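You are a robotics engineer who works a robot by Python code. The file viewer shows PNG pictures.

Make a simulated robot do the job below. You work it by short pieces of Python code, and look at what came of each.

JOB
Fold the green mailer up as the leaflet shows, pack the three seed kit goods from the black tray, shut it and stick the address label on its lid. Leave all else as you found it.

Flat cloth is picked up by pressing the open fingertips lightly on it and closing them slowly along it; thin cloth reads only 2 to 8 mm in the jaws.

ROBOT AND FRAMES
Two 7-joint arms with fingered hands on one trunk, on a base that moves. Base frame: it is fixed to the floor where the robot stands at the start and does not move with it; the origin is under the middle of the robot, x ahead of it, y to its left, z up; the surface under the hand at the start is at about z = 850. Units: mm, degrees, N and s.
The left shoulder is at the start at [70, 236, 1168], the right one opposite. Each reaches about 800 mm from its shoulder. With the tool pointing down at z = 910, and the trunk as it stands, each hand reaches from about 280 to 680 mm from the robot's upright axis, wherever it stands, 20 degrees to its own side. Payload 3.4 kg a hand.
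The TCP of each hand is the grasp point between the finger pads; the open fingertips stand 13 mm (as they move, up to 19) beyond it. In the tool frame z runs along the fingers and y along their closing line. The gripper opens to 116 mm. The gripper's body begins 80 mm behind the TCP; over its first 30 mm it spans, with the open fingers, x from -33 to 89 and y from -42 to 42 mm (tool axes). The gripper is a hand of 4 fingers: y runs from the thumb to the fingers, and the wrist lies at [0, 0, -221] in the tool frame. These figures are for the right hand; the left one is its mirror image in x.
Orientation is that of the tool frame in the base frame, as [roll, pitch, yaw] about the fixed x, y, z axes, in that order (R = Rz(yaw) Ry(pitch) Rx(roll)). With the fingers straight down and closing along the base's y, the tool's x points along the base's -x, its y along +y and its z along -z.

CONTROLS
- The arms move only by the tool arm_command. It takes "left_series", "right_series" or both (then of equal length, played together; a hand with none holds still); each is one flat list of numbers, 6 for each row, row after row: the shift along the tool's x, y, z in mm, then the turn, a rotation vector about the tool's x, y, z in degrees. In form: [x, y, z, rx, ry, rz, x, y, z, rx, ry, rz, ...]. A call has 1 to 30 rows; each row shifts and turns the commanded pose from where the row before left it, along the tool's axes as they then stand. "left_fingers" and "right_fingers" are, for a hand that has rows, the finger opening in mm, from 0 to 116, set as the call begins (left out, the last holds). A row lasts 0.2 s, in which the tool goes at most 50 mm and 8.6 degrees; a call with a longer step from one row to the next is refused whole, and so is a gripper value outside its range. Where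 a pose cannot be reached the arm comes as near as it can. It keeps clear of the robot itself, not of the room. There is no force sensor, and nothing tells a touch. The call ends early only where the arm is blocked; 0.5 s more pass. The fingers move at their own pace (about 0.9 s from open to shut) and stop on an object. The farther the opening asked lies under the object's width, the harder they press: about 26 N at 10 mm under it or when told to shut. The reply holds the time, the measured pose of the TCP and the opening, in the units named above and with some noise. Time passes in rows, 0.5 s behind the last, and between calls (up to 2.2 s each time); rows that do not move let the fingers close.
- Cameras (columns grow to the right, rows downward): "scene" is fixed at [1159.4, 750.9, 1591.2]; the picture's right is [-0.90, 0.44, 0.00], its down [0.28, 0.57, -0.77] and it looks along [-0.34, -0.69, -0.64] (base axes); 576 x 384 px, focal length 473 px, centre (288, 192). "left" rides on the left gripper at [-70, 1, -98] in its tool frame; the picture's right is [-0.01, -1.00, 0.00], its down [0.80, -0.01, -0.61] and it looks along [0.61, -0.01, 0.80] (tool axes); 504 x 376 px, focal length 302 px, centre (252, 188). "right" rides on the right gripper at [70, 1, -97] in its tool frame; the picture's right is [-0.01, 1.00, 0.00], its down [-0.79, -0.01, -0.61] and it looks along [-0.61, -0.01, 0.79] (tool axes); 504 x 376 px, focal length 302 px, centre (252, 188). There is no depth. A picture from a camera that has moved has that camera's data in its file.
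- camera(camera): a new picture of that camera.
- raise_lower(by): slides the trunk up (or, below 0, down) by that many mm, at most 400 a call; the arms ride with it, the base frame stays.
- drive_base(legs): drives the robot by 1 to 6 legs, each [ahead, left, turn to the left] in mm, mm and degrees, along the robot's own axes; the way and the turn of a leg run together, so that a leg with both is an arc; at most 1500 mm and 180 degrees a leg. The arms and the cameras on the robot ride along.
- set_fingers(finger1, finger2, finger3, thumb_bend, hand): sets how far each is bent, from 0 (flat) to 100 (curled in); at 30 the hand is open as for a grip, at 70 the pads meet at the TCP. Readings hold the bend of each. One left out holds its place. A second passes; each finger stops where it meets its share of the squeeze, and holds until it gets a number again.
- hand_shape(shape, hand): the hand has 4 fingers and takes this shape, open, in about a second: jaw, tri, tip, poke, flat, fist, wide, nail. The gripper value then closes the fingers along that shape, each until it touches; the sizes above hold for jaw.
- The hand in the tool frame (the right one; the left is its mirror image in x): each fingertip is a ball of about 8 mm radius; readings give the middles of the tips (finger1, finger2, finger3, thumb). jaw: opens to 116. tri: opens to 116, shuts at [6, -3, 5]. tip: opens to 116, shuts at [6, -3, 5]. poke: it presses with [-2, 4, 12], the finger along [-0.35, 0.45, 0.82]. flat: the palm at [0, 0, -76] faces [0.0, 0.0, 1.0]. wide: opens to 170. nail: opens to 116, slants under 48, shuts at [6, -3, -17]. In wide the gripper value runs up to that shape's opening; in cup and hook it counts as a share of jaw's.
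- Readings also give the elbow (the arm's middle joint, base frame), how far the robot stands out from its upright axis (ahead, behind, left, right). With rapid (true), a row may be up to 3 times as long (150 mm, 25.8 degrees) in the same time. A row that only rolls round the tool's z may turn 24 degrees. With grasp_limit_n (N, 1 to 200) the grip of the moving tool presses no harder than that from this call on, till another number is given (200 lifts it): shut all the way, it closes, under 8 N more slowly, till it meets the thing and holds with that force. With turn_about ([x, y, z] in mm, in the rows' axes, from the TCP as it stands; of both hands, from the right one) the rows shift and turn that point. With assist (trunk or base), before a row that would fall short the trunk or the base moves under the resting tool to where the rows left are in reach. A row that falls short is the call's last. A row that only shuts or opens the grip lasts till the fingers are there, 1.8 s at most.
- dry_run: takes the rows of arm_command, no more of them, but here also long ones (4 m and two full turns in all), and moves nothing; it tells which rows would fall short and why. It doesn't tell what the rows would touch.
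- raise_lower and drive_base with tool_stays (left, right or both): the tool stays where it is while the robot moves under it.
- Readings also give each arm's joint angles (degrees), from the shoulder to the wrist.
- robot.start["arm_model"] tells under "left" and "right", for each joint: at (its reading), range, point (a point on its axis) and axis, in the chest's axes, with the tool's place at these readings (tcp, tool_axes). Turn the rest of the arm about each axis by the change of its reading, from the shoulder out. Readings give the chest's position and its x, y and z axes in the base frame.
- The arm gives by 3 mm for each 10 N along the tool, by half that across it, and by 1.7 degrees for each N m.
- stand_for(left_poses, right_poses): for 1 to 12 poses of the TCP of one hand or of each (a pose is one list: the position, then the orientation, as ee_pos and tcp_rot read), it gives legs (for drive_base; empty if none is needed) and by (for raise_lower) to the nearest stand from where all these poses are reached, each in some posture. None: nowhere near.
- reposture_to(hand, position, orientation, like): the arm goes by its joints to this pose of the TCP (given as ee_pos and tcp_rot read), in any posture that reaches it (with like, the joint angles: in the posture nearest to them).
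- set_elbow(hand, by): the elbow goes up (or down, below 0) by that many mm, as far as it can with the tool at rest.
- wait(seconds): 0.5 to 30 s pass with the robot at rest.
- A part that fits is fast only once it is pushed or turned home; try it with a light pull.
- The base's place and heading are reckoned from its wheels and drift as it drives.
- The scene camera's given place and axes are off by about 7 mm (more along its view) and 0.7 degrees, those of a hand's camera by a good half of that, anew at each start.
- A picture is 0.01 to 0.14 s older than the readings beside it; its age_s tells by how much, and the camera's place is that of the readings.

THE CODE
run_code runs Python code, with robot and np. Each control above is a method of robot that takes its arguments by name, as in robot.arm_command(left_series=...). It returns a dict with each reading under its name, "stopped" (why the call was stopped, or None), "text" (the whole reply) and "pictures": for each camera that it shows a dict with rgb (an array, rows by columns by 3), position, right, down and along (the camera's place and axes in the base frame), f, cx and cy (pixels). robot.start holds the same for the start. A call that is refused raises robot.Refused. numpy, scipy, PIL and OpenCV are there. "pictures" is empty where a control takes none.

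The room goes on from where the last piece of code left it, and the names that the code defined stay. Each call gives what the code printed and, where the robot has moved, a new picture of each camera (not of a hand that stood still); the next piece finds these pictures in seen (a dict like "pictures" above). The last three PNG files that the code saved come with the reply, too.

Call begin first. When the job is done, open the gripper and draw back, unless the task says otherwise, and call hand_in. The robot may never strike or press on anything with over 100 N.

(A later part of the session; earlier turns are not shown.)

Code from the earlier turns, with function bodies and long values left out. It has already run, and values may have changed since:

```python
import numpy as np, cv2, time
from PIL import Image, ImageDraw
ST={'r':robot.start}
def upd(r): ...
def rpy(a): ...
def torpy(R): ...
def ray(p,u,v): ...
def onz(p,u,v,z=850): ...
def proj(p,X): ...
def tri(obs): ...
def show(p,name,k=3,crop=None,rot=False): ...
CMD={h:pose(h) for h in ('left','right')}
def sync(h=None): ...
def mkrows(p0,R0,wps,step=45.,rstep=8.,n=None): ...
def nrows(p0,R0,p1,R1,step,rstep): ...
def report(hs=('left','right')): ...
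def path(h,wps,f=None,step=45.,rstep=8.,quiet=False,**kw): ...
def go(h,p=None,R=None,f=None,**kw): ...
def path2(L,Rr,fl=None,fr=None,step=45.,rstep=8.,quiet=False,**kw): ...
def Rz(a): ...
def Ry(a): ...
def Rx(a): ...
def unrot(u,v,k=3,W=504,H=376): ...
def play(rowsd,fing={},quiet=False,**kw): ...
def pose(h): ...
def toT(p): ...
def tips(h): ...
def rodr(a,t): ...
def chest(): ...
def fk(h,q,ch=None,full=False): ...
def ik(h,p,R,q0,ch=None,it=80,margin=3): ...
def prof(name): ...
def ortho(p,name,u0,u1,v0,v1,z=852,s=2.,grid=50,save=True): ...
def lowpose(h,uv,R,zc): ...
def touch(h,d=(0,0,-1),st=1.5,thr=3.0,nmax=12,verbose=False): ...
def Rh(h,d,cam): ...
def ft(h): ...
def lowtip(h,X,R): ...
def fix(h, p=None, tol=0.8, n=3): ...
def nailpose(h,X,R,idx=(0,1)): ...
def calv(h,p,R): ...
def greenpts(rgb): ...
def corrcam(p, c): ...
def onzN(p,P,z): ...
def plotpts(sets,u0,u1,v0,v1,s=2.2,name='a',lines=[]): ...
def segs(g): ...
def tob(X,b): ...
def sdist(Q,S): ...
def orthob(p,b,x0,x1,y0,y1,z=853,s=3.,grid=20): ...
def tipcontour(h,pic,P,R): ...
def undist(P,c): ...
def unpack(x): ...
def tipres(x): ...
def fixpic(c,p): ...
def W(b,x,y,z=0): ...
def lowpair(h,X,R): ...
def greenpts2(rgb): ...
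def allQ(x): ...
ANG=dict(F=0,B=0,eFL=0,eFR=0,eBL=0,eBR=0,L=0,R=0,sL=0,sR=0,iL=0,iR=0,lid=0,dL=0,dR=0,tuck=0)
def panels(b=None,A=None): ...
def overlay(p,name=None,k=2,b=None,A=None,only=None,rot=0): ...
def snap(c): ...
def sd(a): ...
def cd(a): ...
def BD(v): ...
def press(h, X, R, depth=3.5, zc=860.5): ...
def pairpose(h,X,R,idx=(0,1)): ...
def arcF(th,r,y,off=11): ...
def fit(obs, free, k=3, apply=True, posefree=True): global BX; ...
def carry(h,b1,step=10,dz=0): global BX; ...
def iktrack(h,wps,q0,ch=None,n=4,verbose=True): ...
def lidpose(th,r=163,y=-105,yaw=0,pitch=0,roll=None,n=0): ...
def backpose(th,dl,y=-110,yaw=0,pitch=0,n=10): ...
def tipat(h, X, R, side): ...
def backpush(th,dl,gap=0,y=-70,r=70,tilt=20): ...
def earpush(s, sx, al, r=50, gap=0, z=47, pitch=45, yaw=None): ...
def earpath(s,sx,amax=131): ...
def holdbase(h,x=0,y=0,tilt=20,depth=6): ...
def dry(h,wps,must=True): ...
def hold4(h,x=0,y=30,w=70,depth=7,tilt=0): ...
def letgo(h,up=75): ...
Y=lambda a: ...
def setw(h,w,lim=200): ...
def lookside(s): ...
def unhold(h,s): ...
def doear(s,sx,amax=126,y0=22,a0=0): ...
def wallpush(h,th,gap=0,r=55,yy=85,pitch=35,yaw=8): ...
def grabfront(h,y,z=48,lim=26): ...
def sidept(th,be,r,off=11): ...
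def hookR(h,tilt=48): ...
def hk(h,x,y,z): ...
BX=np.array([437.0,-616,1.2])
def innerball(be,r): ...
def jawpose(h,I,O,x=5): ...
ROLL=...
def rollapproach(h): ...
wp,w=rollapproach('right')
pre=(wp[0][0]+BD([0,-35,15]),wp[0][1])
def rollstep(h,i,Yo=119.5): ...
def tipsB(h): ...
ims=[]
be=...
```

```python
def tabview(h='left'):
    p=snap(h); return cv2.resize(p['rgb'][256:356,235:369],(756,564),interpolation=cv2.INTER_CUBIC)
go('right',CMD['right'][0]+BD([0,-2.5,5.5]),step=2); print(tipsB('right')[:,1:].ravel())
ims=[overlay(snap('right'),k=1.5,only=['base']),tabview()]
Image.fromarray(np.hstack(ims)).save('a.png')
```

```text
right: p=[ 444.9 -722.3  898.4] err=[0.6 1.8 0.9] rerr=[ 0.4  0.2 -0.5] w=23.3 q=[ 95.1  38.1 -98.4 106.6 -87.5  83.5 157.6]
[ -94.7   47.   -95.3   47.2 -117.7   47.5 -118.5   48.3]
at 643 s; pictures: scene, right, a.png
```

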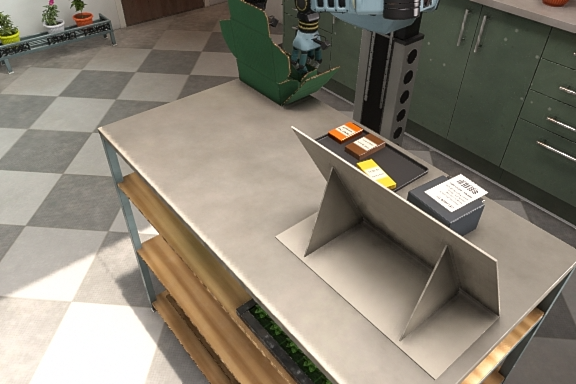

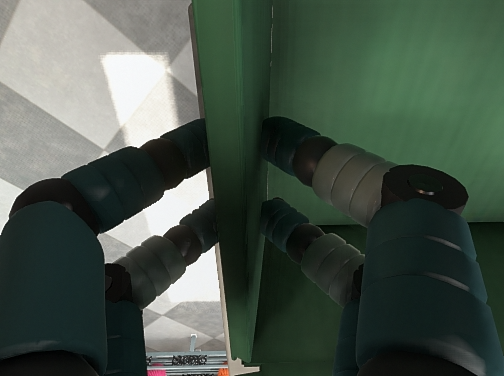

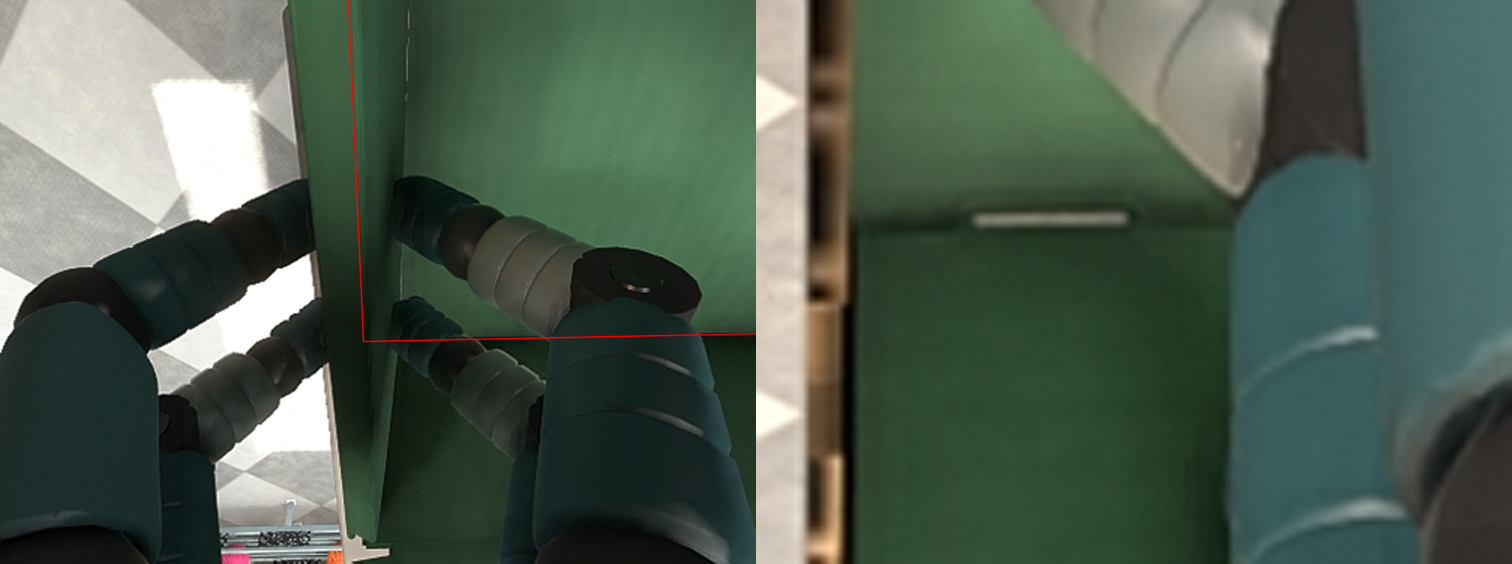

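```python
P,w,_=jawpose('right',(70,46),(120,46))
go('right',*P,f=36,step=4,quiet=True); upd(robot.wait(seconds=0.5)); print(tipsB('right')[:,1:].ravel(),ST['r']['right_gripper_width'])
ims=[overlay(snap('right'),k=1.5,only=['base'])]
P,w,_=jawpose('right',(70,19),(120,19)); go('right',*P,step=5); print(tipsB('right')[:,1:].ravel(),ST['r']['right_gripper_width'])
ims.append(overlay(snap('right'),k=1.5,only=['base']))
P,w,_=jawpose('right',(92,21),(119,21)); go('right',*P,f=0,step=3,grasp_limit_n=200); upd(robot.wait(seconds=0.7)); print(tipsB('right')[:,1:].ravel(),ST['r']['right_gripper_width'])
ims+=[overlay(snap('right'),k=1.5,only=['base']),tabview()]
Image.fromarray(np.vstack([np.hstack(ims[:2]),np.hstack(ims[2:])])).save('a.png')
```

```text
[ -69.7   48.1  -70.9   48.2 -121.9   46.5 -121.6   46.2] 35.6
 right: p=[ 443.6 -710.5  875.2] err=[-0.4  0.4  1.2] rerr=[ 0.3  0.1 -0.1] w=35.3 q=[ 92.5  35.7 -99.7 105.  -90.1  81.2 158.5]
[ -67.4   20.3  -69.1   20.7 -120.8   20.  -120.5   19.7] 35.3
 right: p=[ 444.1 -722.7  877.1] err=[-0.1 -1.3  1.1] rerr=[ 0.3  0.1 -0.2] w=13.3 q=[ 92.8  37.8 -99.6 106.  -90.1  81.5 157.4]
[ -91.8   24.1  -93.1   24.1 -110.5   23.7 -110.9   24.3] 9.4
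at 650 s; pictures: scene, right, left, a.png
```

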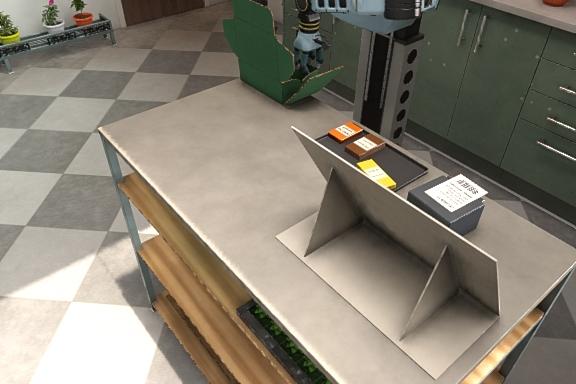

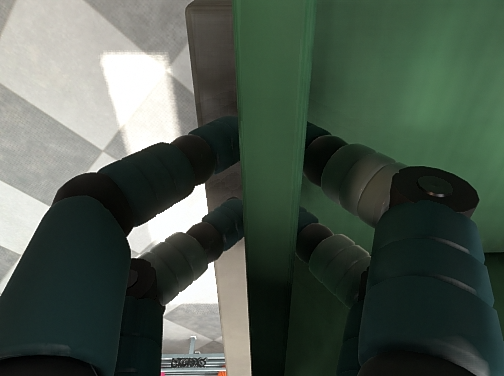

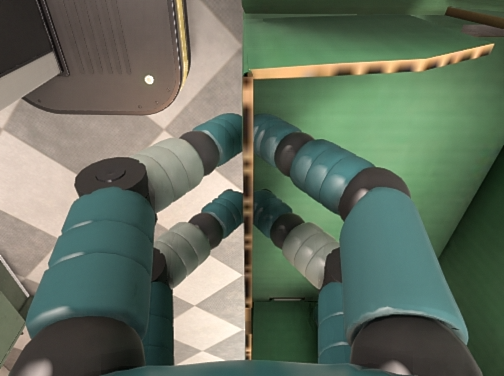

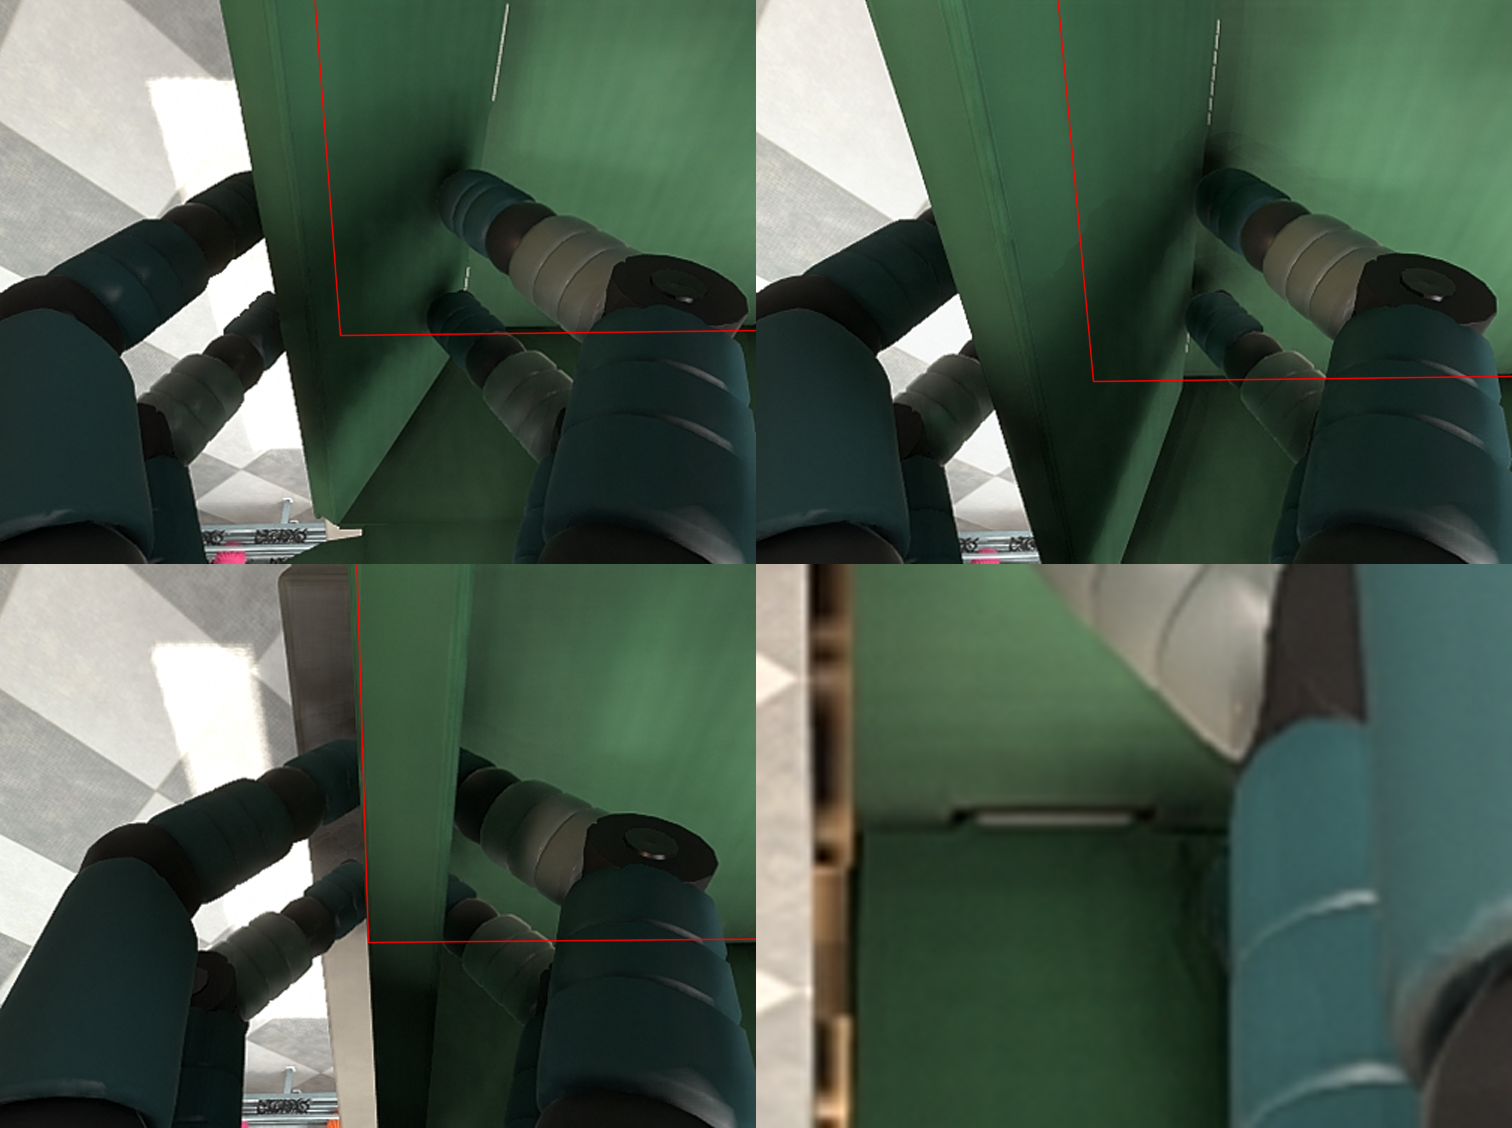

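```python
go('right',f=30,quiet=True); upd(robot.wait(seconds=1)); im0=tabview()
go('right',f=50,quiet=True); upd(robot.wait(seconds=0.7))
go('right',CMD['right'][0]+BD([0,8,0]),quiet=True); go('right',CMD['right'][0]+[0,0,90],step=20,quiet=True)
go('right',W(BX,0,-50,150),Rh('right',BD((0,-0.0,-1)),BD((-1,0,0))),f=116,quiet=True) if False else None
ANG.update(R=90,sR=90,iR=90)
im1=overlay(snap('right'),k=1.5); Image.fromarray(np.hstack([tabview(),im1])).save('a.png')
```

```text
at 656 s; pictures: scene, right, a.png
```

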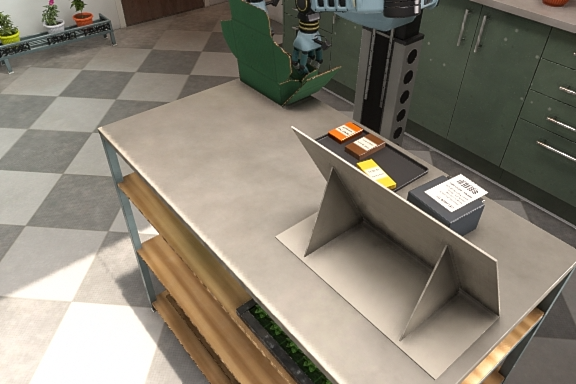

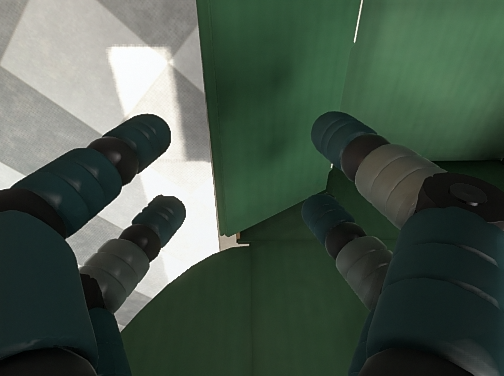

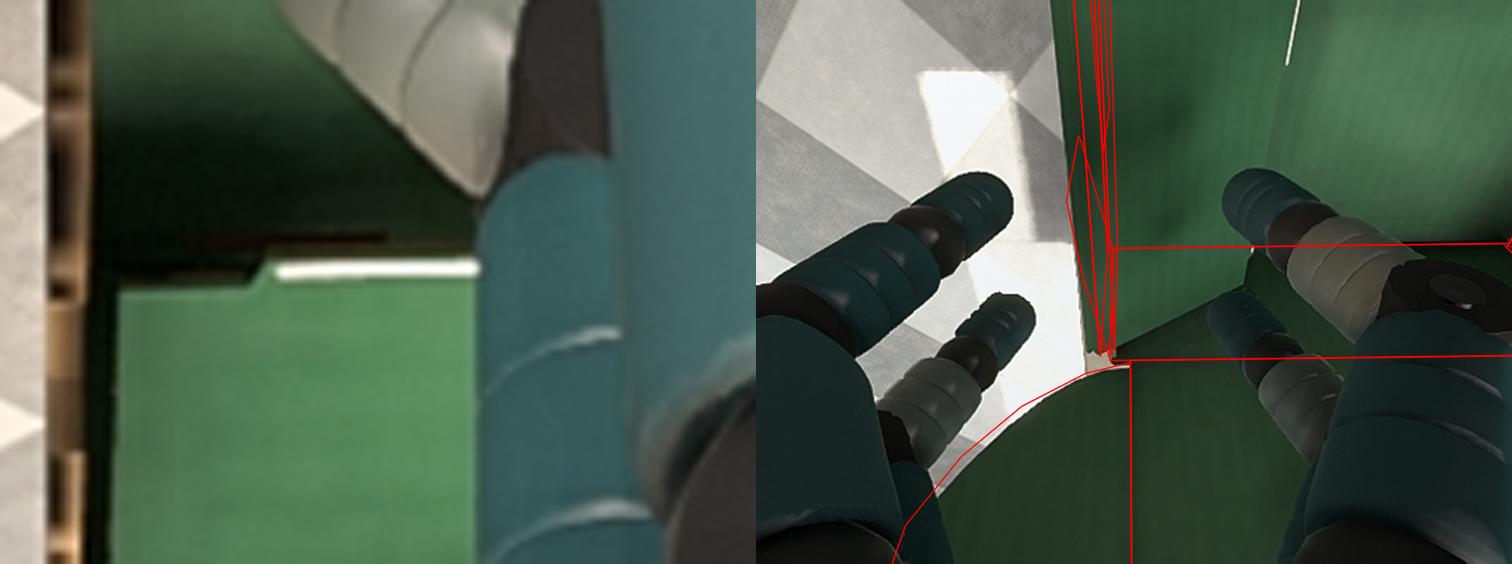

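```python
def lowsqueeze(h):
    P,w,_=jawpose(h,(54,52),(133,52)); go(h,P[0]+[0,0,55],P[1],quiet=True); setw(h,63)
    go(h,*P,step=10,quiet=True); print(tipsB(h)[:,1:].ravel())
    P,w,_=jawpose(h,(68,44),(120,44)); go(h,*P,f=36,step=2,quiet=True); upd(robot.wait(seconds=0.5)); print(tipsB(h)[:,1:].ravel())
    P,w,_=jawpose(h,(68,20),(120,20)); go(h,*P,step=5,quiet=True); print(tipsB(h)[:,1:].ravel())
    P,w,_=jawpose(h,(92,22),(118,22)); go(h,*P,f=0,step=3,grasp_limit_n=200); upd(robot.wait(seconds=1)); print(tipsB(h)[:,1:].ravel(),ST['r'][h+'_gripper_width'])
lowsqueeze('right')
ims=[tabview()]
go('right',CMD['right'][0]+[0,0,-7],step=1.5); print(tipsB('right')[:,1:].ravel(),ST['r']['right_gripper_width'])
ims.append(tabview()); Image.fromarray(np.hstack(ims)).save('a.png')
```

```text
[ -53.4   52.   -55.1   52.1 -133.3   51.5 -134.    51.9]
[ -65.8   44.4  -65.2   45.3 -118.2   45.6 -118.1   44.3]
[ -67.5   21.8  -68.1   20.6 -119.4   21.5 -119.2   20.2]
 right: p=[ 444.8 -720.3  878.8] err=[0.6 0.6 1.8] rerr=[ 0.3  0.1 -0.1] w=15.3 q=[ 91.6  37.8 -98.  106.  -90.7  82.6 157.5]
[ -92.9   27.1  -91.8   26.3 -111.2   27.  -110.6   26.3] 11.9
 right: p=[ 444.8 -722.9  873.7] err=[ 0.7 -2.   3.7] rerr=[ 0.3  0.1 -0.2] w=11.8 q=[ 91.1  38.  -98.3 106.  -91.2  82.2 157.3]
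[ -93.3   22.8  -92.3   21.8 -111.7   22.5 -111.    21.9] 11.8
at 666 s; pictures: scene, right, a.png
```

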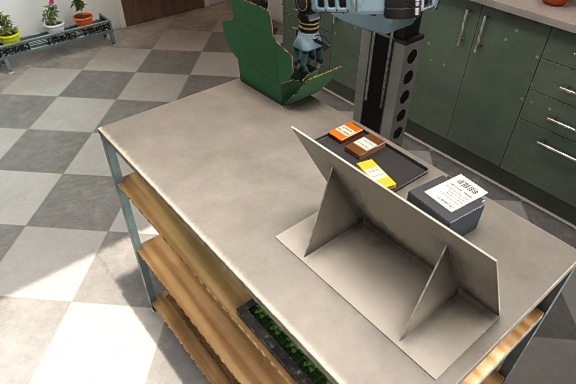

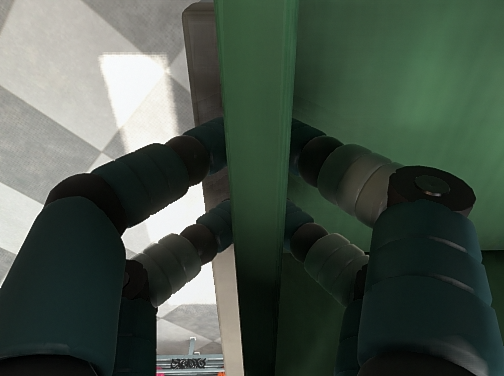

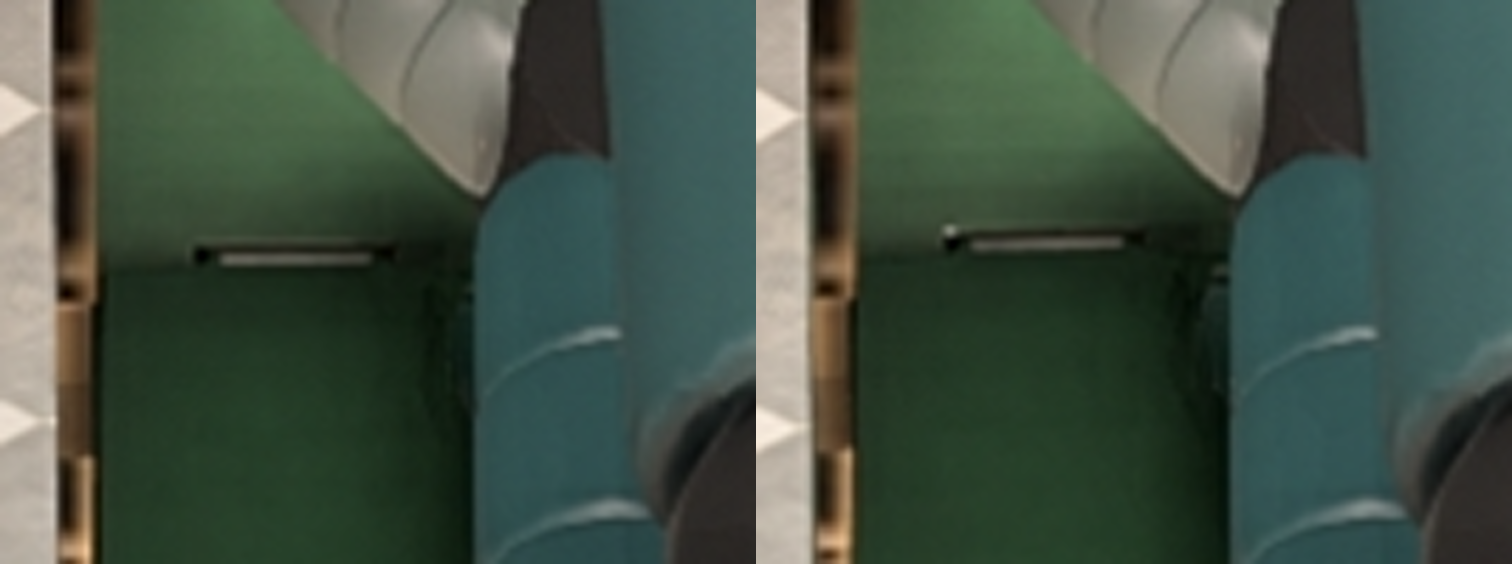

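```python
ims=[]
for i in range(2):
    go('right',CMD['right'][0]+[0,0,-3.5],step=1.5); print(tipsB('right')[:,1:].ravel(),ST['r']['right_gripper_width'], pose('left')[0]-CMD['left'][0])
    ims.append(tabview())
Image.fromarray(np.hstack(ims)).save('a.png')
```

```text
right: p=[ 444.9 -722.7  873.3] err=[ 0.7 -1.8  6.8] rerr=[ 0.4  0.  -0.1] w=12.0 q=[ 91.   37.9 -98.3 105.8 -91.3  82.1 157.2]
[ -93.2   22.4  -92.3   21.5 -111.4   22.2 -110.9   21.5] 12.0 [-3.2  0.5  0.1]
 right: p=[ 445.1 -723.2  872.5] err=[ 0.9 -2.3  9.5] rerr=[ 0.5 -0.1  0. ] w=12.3 q=[ 90.8  38.  -98.2 105.7 -91.4  81.9 157. ]
[ -93.8   21.6  -92.8   20.8 -111.6   21.3 -111.4   20.6] 12.3 [-3.4  0.6  0.2]
at 668 s; pictures: scene, a.png
```

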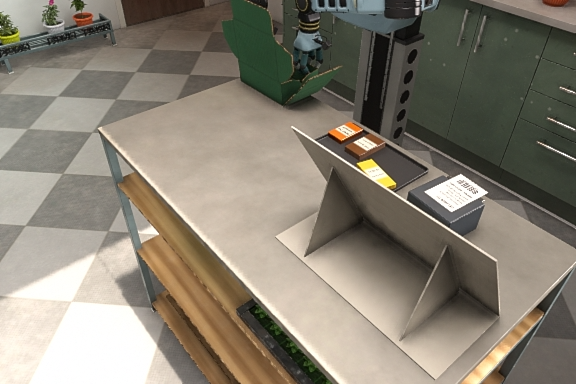

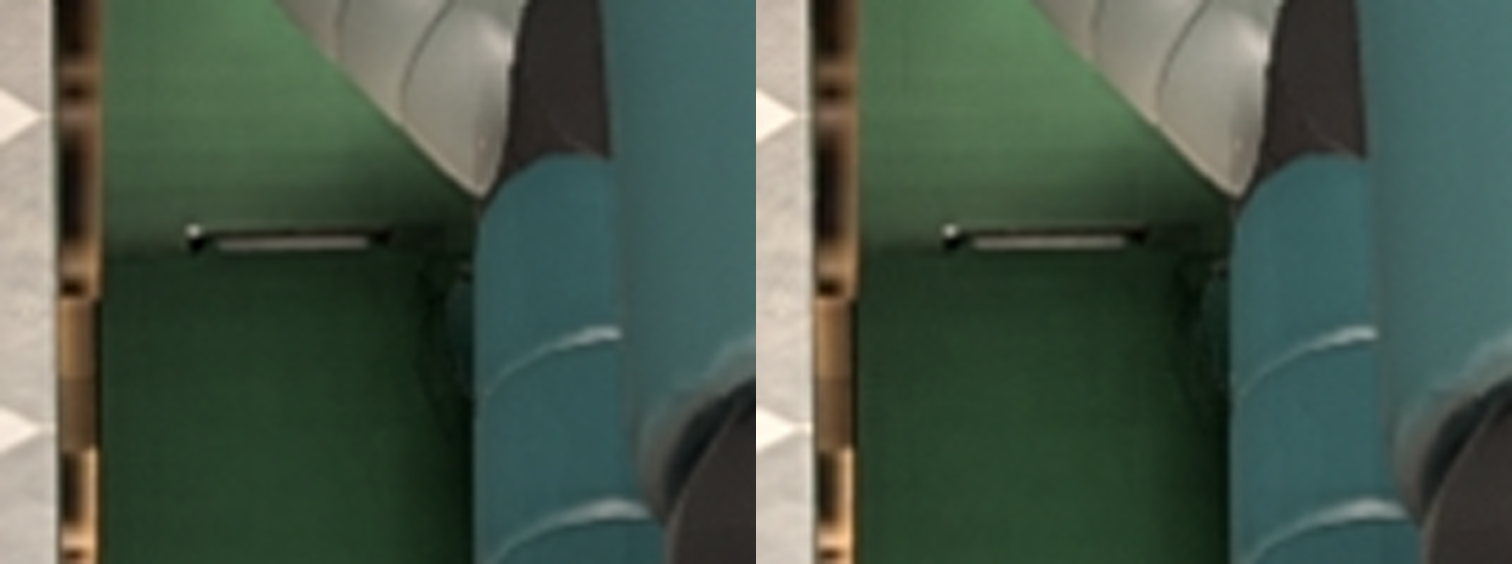

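```python
go('right',CMD['right'][0]+BD([0,-1,5]),step=2); ims=[tabview()]
for w in (18,26,36):
    go('right',f=w,quiet=True); upd(robot.wait(seconds=0.8)); print(tipsB('right')[:,1:].ravel(),ST['r']['right_gripper_width'])
    ims.append(tabview())
Image.fromarray(np.vstack([np.hstack(ims[:2]),np.hstack(ims[2:])])).save('a.png')
```

```text
right: p=[ 445.2 -723.3  872.9] err=[ 0.9 -1.5  4.9] rerr=[ 0.4  0.1 -0. ] w=12.3 q=[ 90.9  38.1 -98.2 105.7 -91.2  82.1 156.9]
[ -89.3   18.1  -88.7   16.6 -115.1   18.  -114.3   17. ] 18.3
[ -86.7   13.8  -85.6   13.4 -127.5   14.3 -127.2   13.7] 26.1
[ -79.5   14.5  -80.1   13.1 -132.5   14.3 -132.    13.7] 36.5
at 673 s; pictures: scene, right, a.png
```

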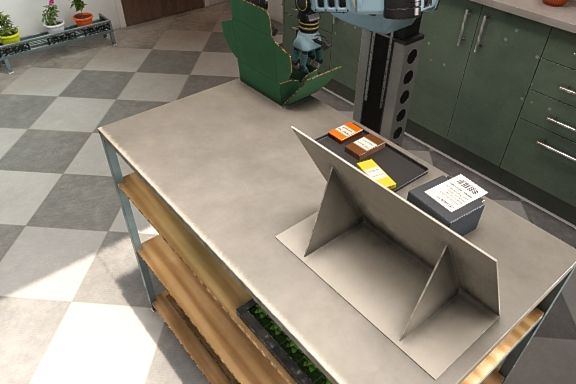

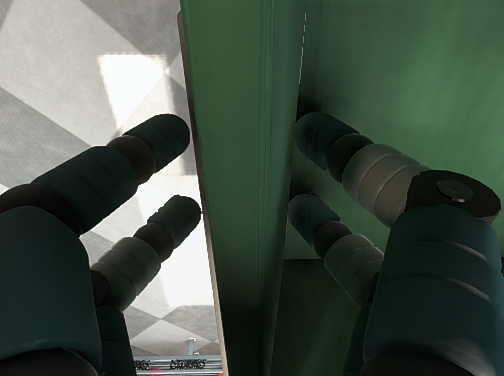

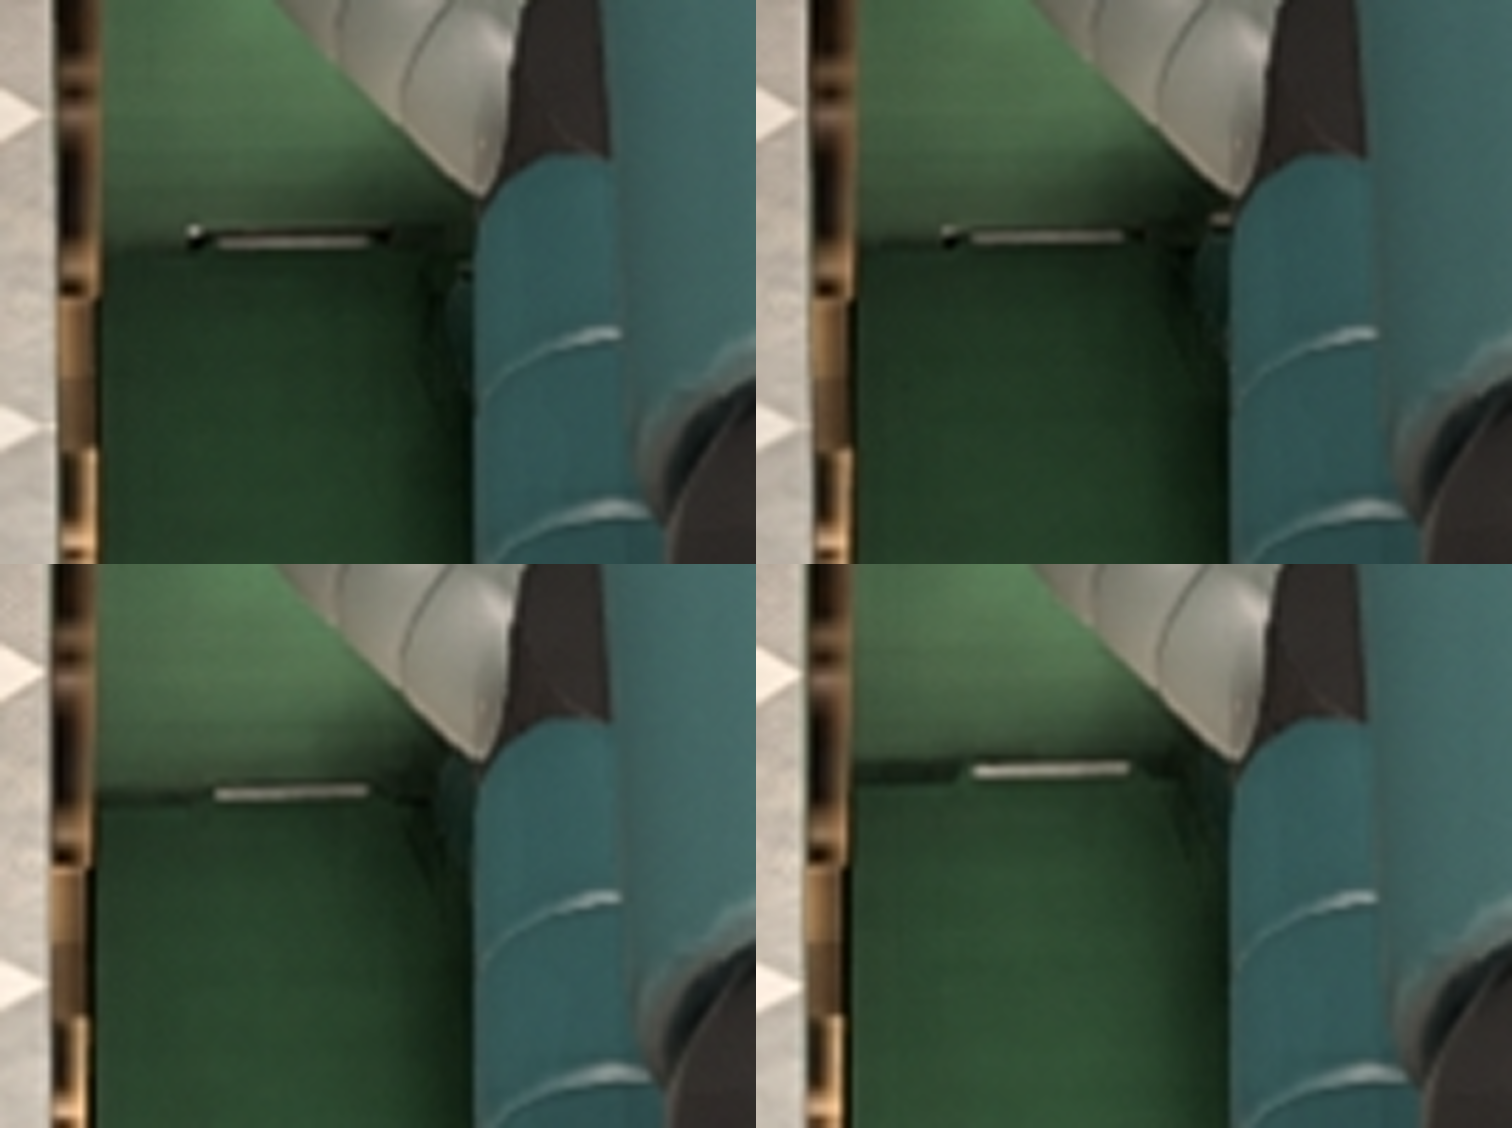

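```python
go('right',CMD['right'][0]+BD([0,6,6]),quiet=True); setw('right',56)
go('right',CMD['right'][0]+BD([0,6,90]),step=20,quiet=True)
upd(robot.hand_shape(shape='nail',hand='right'))
def vert(h,Y,z,x=5,tilt=0):
    s=1 if h=='left' else -1; return W(BX,x,s*Y,z),hookR(h,tilt)
def palmsqueeze(h):
    go(h,*vert(h,93,100),quiet=True); setw(h,63)
    go(h,*vert(h,93,47),step=10,quiet=True); print(tipsB(h)[:,1:].ravel())
    go(h,*vert(h,94,31),f=38,step=3,quiet=True); upd(robot.wait(seconds=0.5)); print(tipsB(h)[:,1:].ravel())
    go(h,*vert(h,94,15),step=4,quiet=True); print(tipsB(h)[:,1:].ravel())
    go(h,*vert(h,104,15),f=0,step=3,grasp_limit_n=200); upd(robot.wait(seconds=1)); print(tipsB(h)[:,1:].ravel(),ST['r'][h+'_gripper_width'])
palmsqueeze('right'); ims=[tabview()]
for i in range(3):
    go('right',CMD['right'][0]+[0,0,-5],step=2); print(tipsB('right')[:,1:].ravel(),ST['r']['right_gripper_width'])
    ims.append(tabview())
Image.fromarray(np.vstack([np.hstack(ims[:2]),np.hstack(ims[2:])])).save('a.png')
```

```text
[ -54.1   52.8  -54.    51.1 -132.    50.9 -133.7   51.4]
[ -69.8   48.8  -70.4   49.9 -122.    47.8 -122.    48.8]
[ -68.2   31.5  -68.    31.8 -120.4   30.5 -120.4   31.5]
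 right: p=[ 444.2 -720.2  864.1] err=[ 0.  -0.4 -0.9] rerr=[ 0.3  0.1 -0.1] w=20.1 q=[ 89.7  37.4 -98.5 105.4 -92.5  81.4 157.6]
[ -92.    35.5  -90.4   35.7 -109.9   34.7 -110.3   35.5] 6.4
 right: p=[ 445.2 -720.8  859. ] err=[ 1.  -0.9 -1. ] rerr=[ 0.5  0.3 -0.1] w=6.5 q=[ 89.2  37.5 -98.7 105.1 -92.7  81.  157.3]
[ -91.6   30.1  -90.    30.1 -109.4   29.2 -109.9   30.1] 6.5
 right: p=[ 444.8 -721.9  858.8] err=[ 0.6 -2.   3.8] rerr=[ 0.5  0.  -0.3] w=7.7 q=[ 89.   37.4 -98.7 104.8 -92.9  80.7 157.1]
[ -91.4   31.1  -92.2   30.4 -110.7   30.3 -111.3   30.8] 7.7
 right: p=[ 446.1 -720.3  858.5] err=[ 1.9 -0.4  8.5] rerr=[ 0.6 -0.1 -0.3] w=8.4 q=[ 88.8  37.4 -98.7 104.7 -93.1  80.4 157. ]
[ -89.9   30.8  -90.7   30.2 -109.2   30.  -109.8   30.4] 8.4
at 690 s; pictures: scene, right, a.png
```

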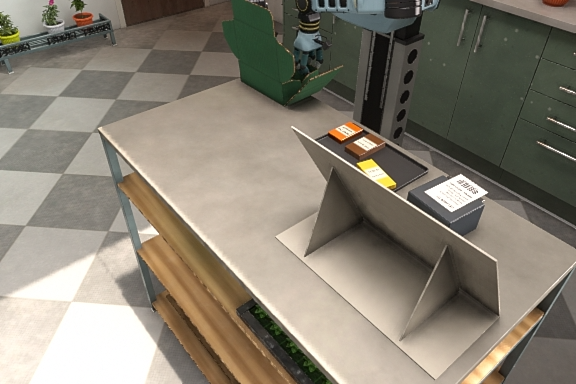

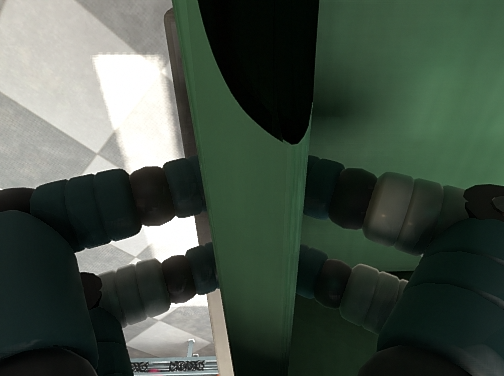

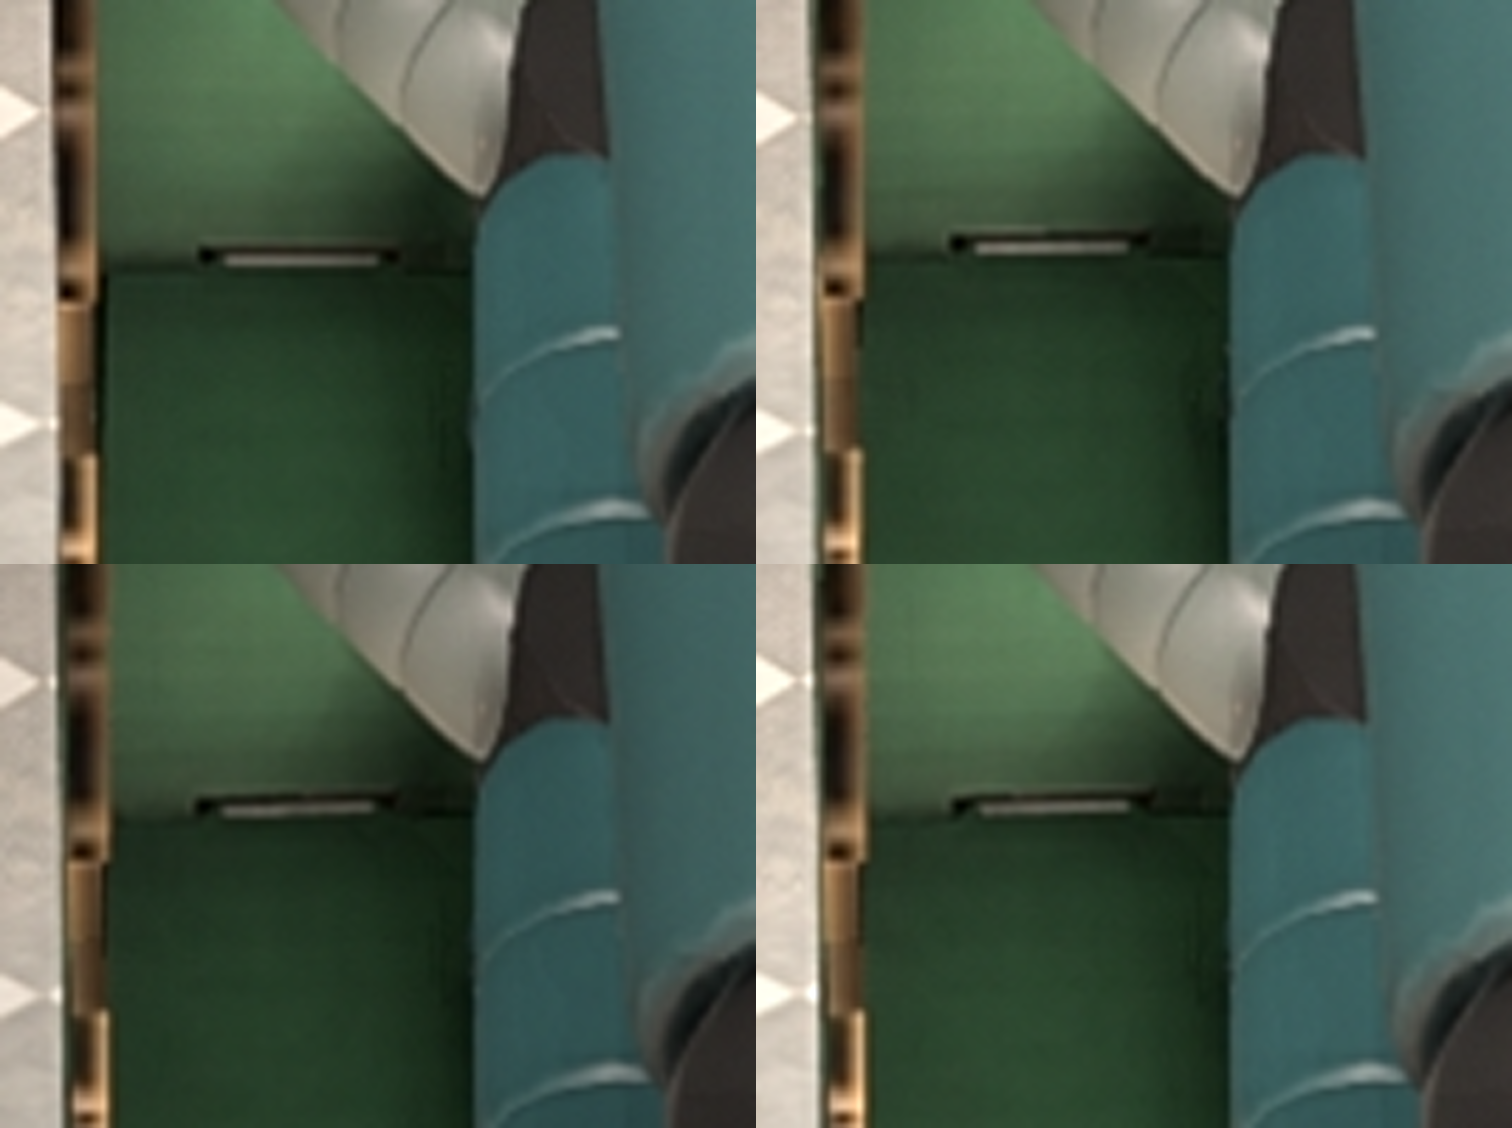

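```python
import inspect
pl=snap('left'); pr=snap('right'); ps=snap('scene')
show(pl,'a',2.5); show(pr,'b',2); show(ps,'c',2.4)
print(pose('right'),CMD['right'][0]); print(tipsB('right'))
print(ST['r']['text'])
```

```text
(array([ 446.1, -720.3,  858.5]), array([[-1., -0.,  0.],
       [-0.,  1.,  0.],
       [-0.,  0., -1.]])) [ 444.2 -719.9  850. ]
[[ -11.6  -89.9   30.8]
 [  26.5  -90.7   30.2]
 [  26.  -109.2   30. ]
 [ -11.9 -109.8   30.4]]
clock: 690.2
left_ee_pos: [478.6, -465.1, 899.2]
left_tcp_rot: [-178.8, 0.3, -75.8]
left_gripper_width: 0.1
left_shape: jaw
left_bend: [70.0, 71.0, 71.0, 70.0]
left_fingertips: [[-18.3, 6.6, 5.1], [18.6, 6.8, 3.8], [19.2, -6.2, 4.3], [-19.3, -5.4, 3.9]]
left_joint angles: [104.8, 28.4, -106.9, 118.9, -84.4, 75.5, 88.9]
left_elbow: [365.9, -191.1, 1192.9]
right_ee_pos: [595.6, -602.5, 858.5]
right_tcp_rot: [179.4, 0.1, -166.2]
right_gripper_width: 8.4
right_shape: nail
right_bend: [73.0, 72.0, 78.0, 53.0]
right_fingertips: [[18.5, 14.7, -22.2], [-19.6, 14.1, -21.5], [-19.2, -4.4, -21.5], [18.7, -5.2, -22.0]]
right_joint angles: [88.8, 37.4, -98.7, 104.7, -93.1, 80.4, 157.0]
right_elbow: [517.7, -896.5, 1127.6]
right joints allow a turn about the tool's z of: [10.0, -330.0]
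trunk travel left (down, up): [-644.0, 296.0]
robot x, y, heading: [138.8, -598.0, 13.2]
stands out: [492.0, 263.0, 407.0, 445.0]
chest position: [136.9, -598.4, 1137.2]
chest axes: [[0.9732, 0.2299, -0.0005], [-0.2299, 0.9732, 0.0002], [0.0006, -0.0001, 1.0]]
at 690 s; pictures: a.png, b.png, c.png
```

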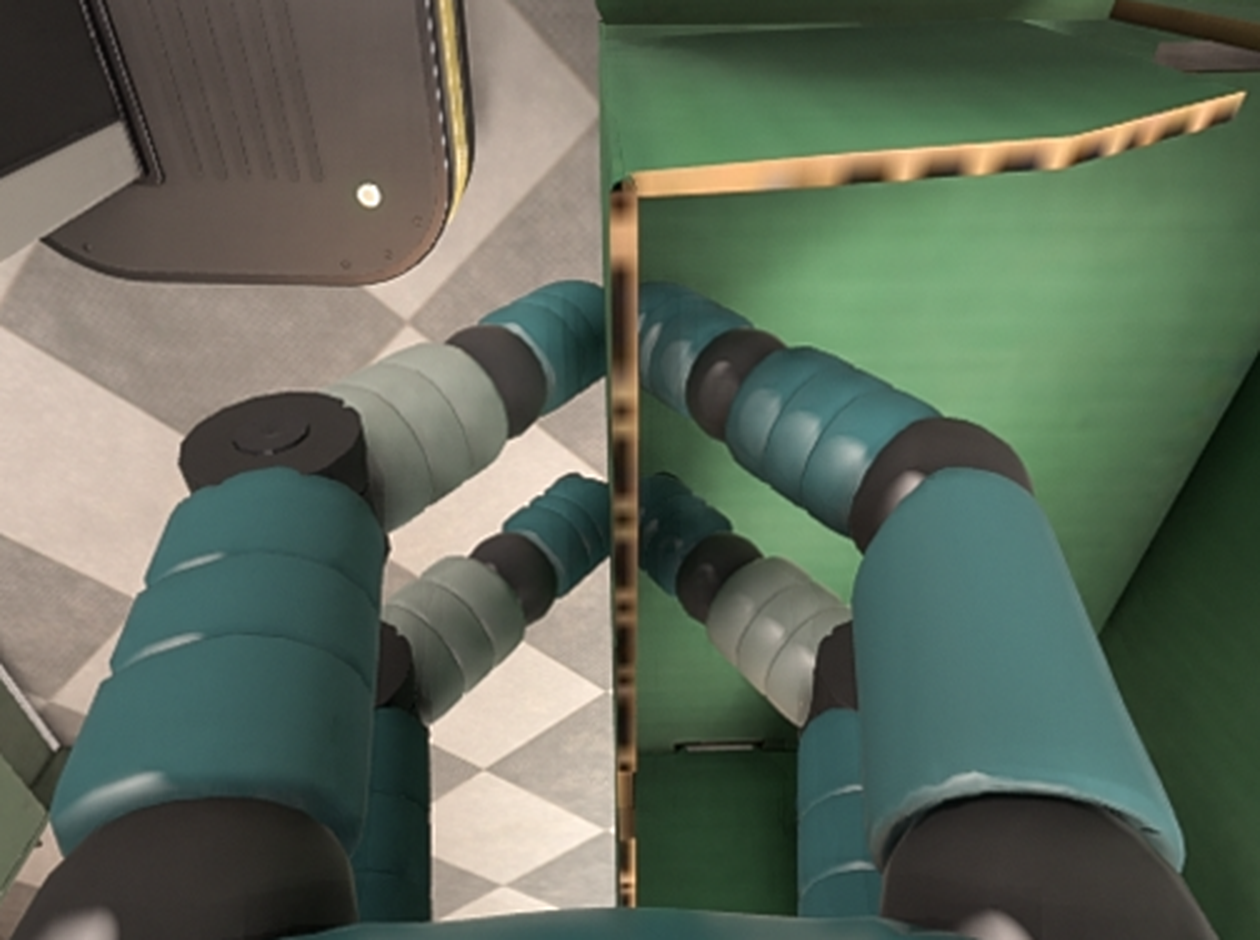

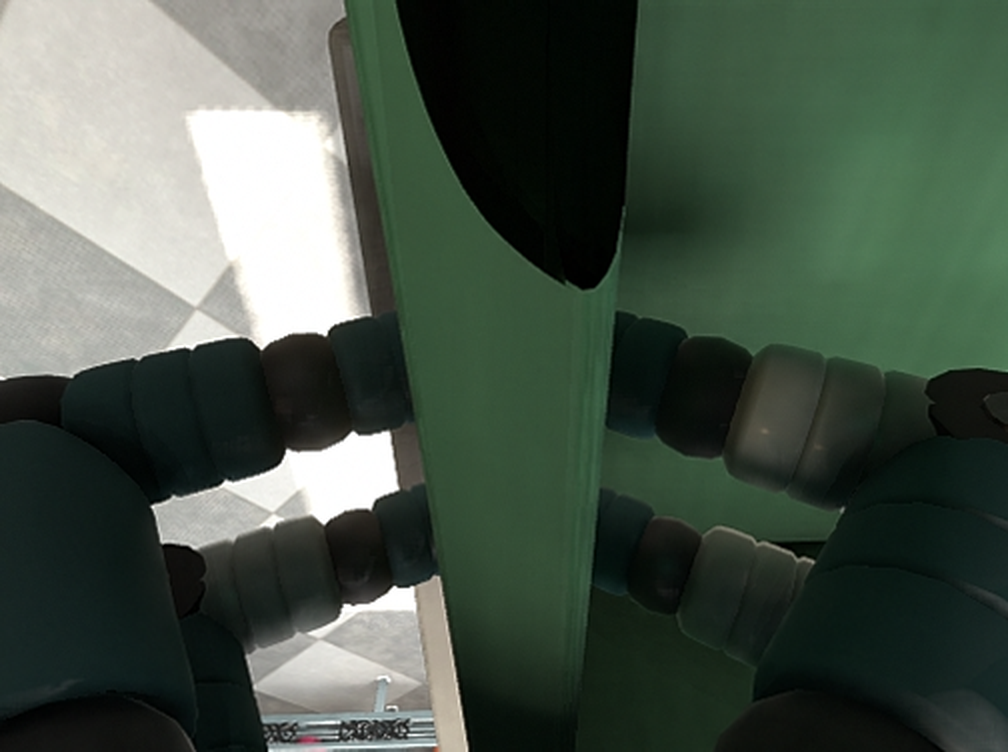

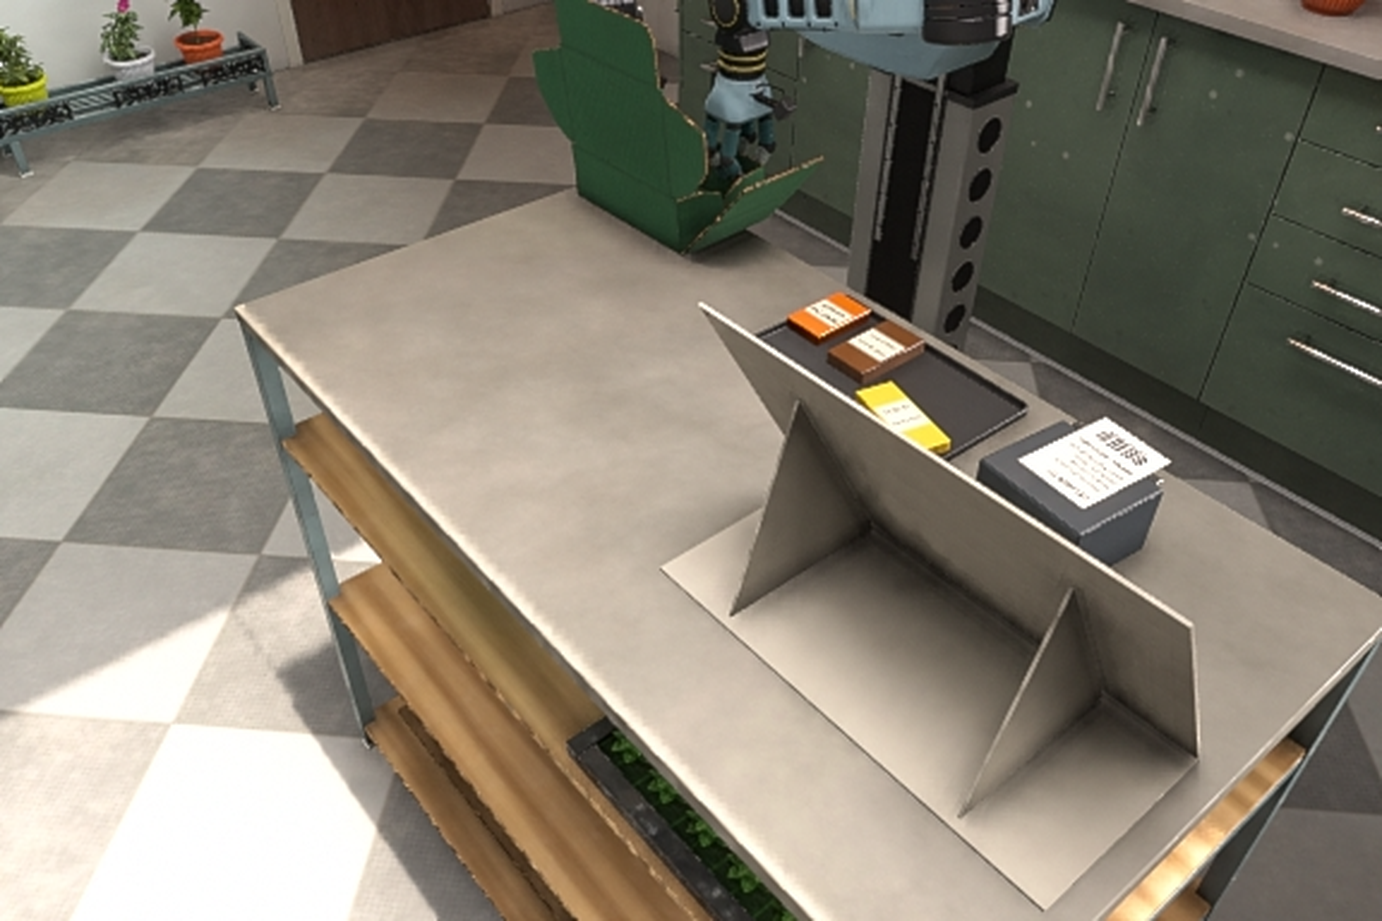

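```python
a=tabview('left')
go('right',f=30,quiet=True); upd(robot.wait(seconds=0.7)); print(tipsB('right')[:,1:].ravel(), pose('right')[0]-CMD['right'][0])
b=tabview('left')
Image.fromarray(np.hstack([a,b])[:,:1500]).save('a.png')
show(snap('right'),'b',2)
```

```text
[ -80.    19.1  -79.5   17.8 -127.2   18.3 -127.2   18.6] [2.3 0.2 0.9]
at 692 s; pictures: scene, right, a.png, b.png
```

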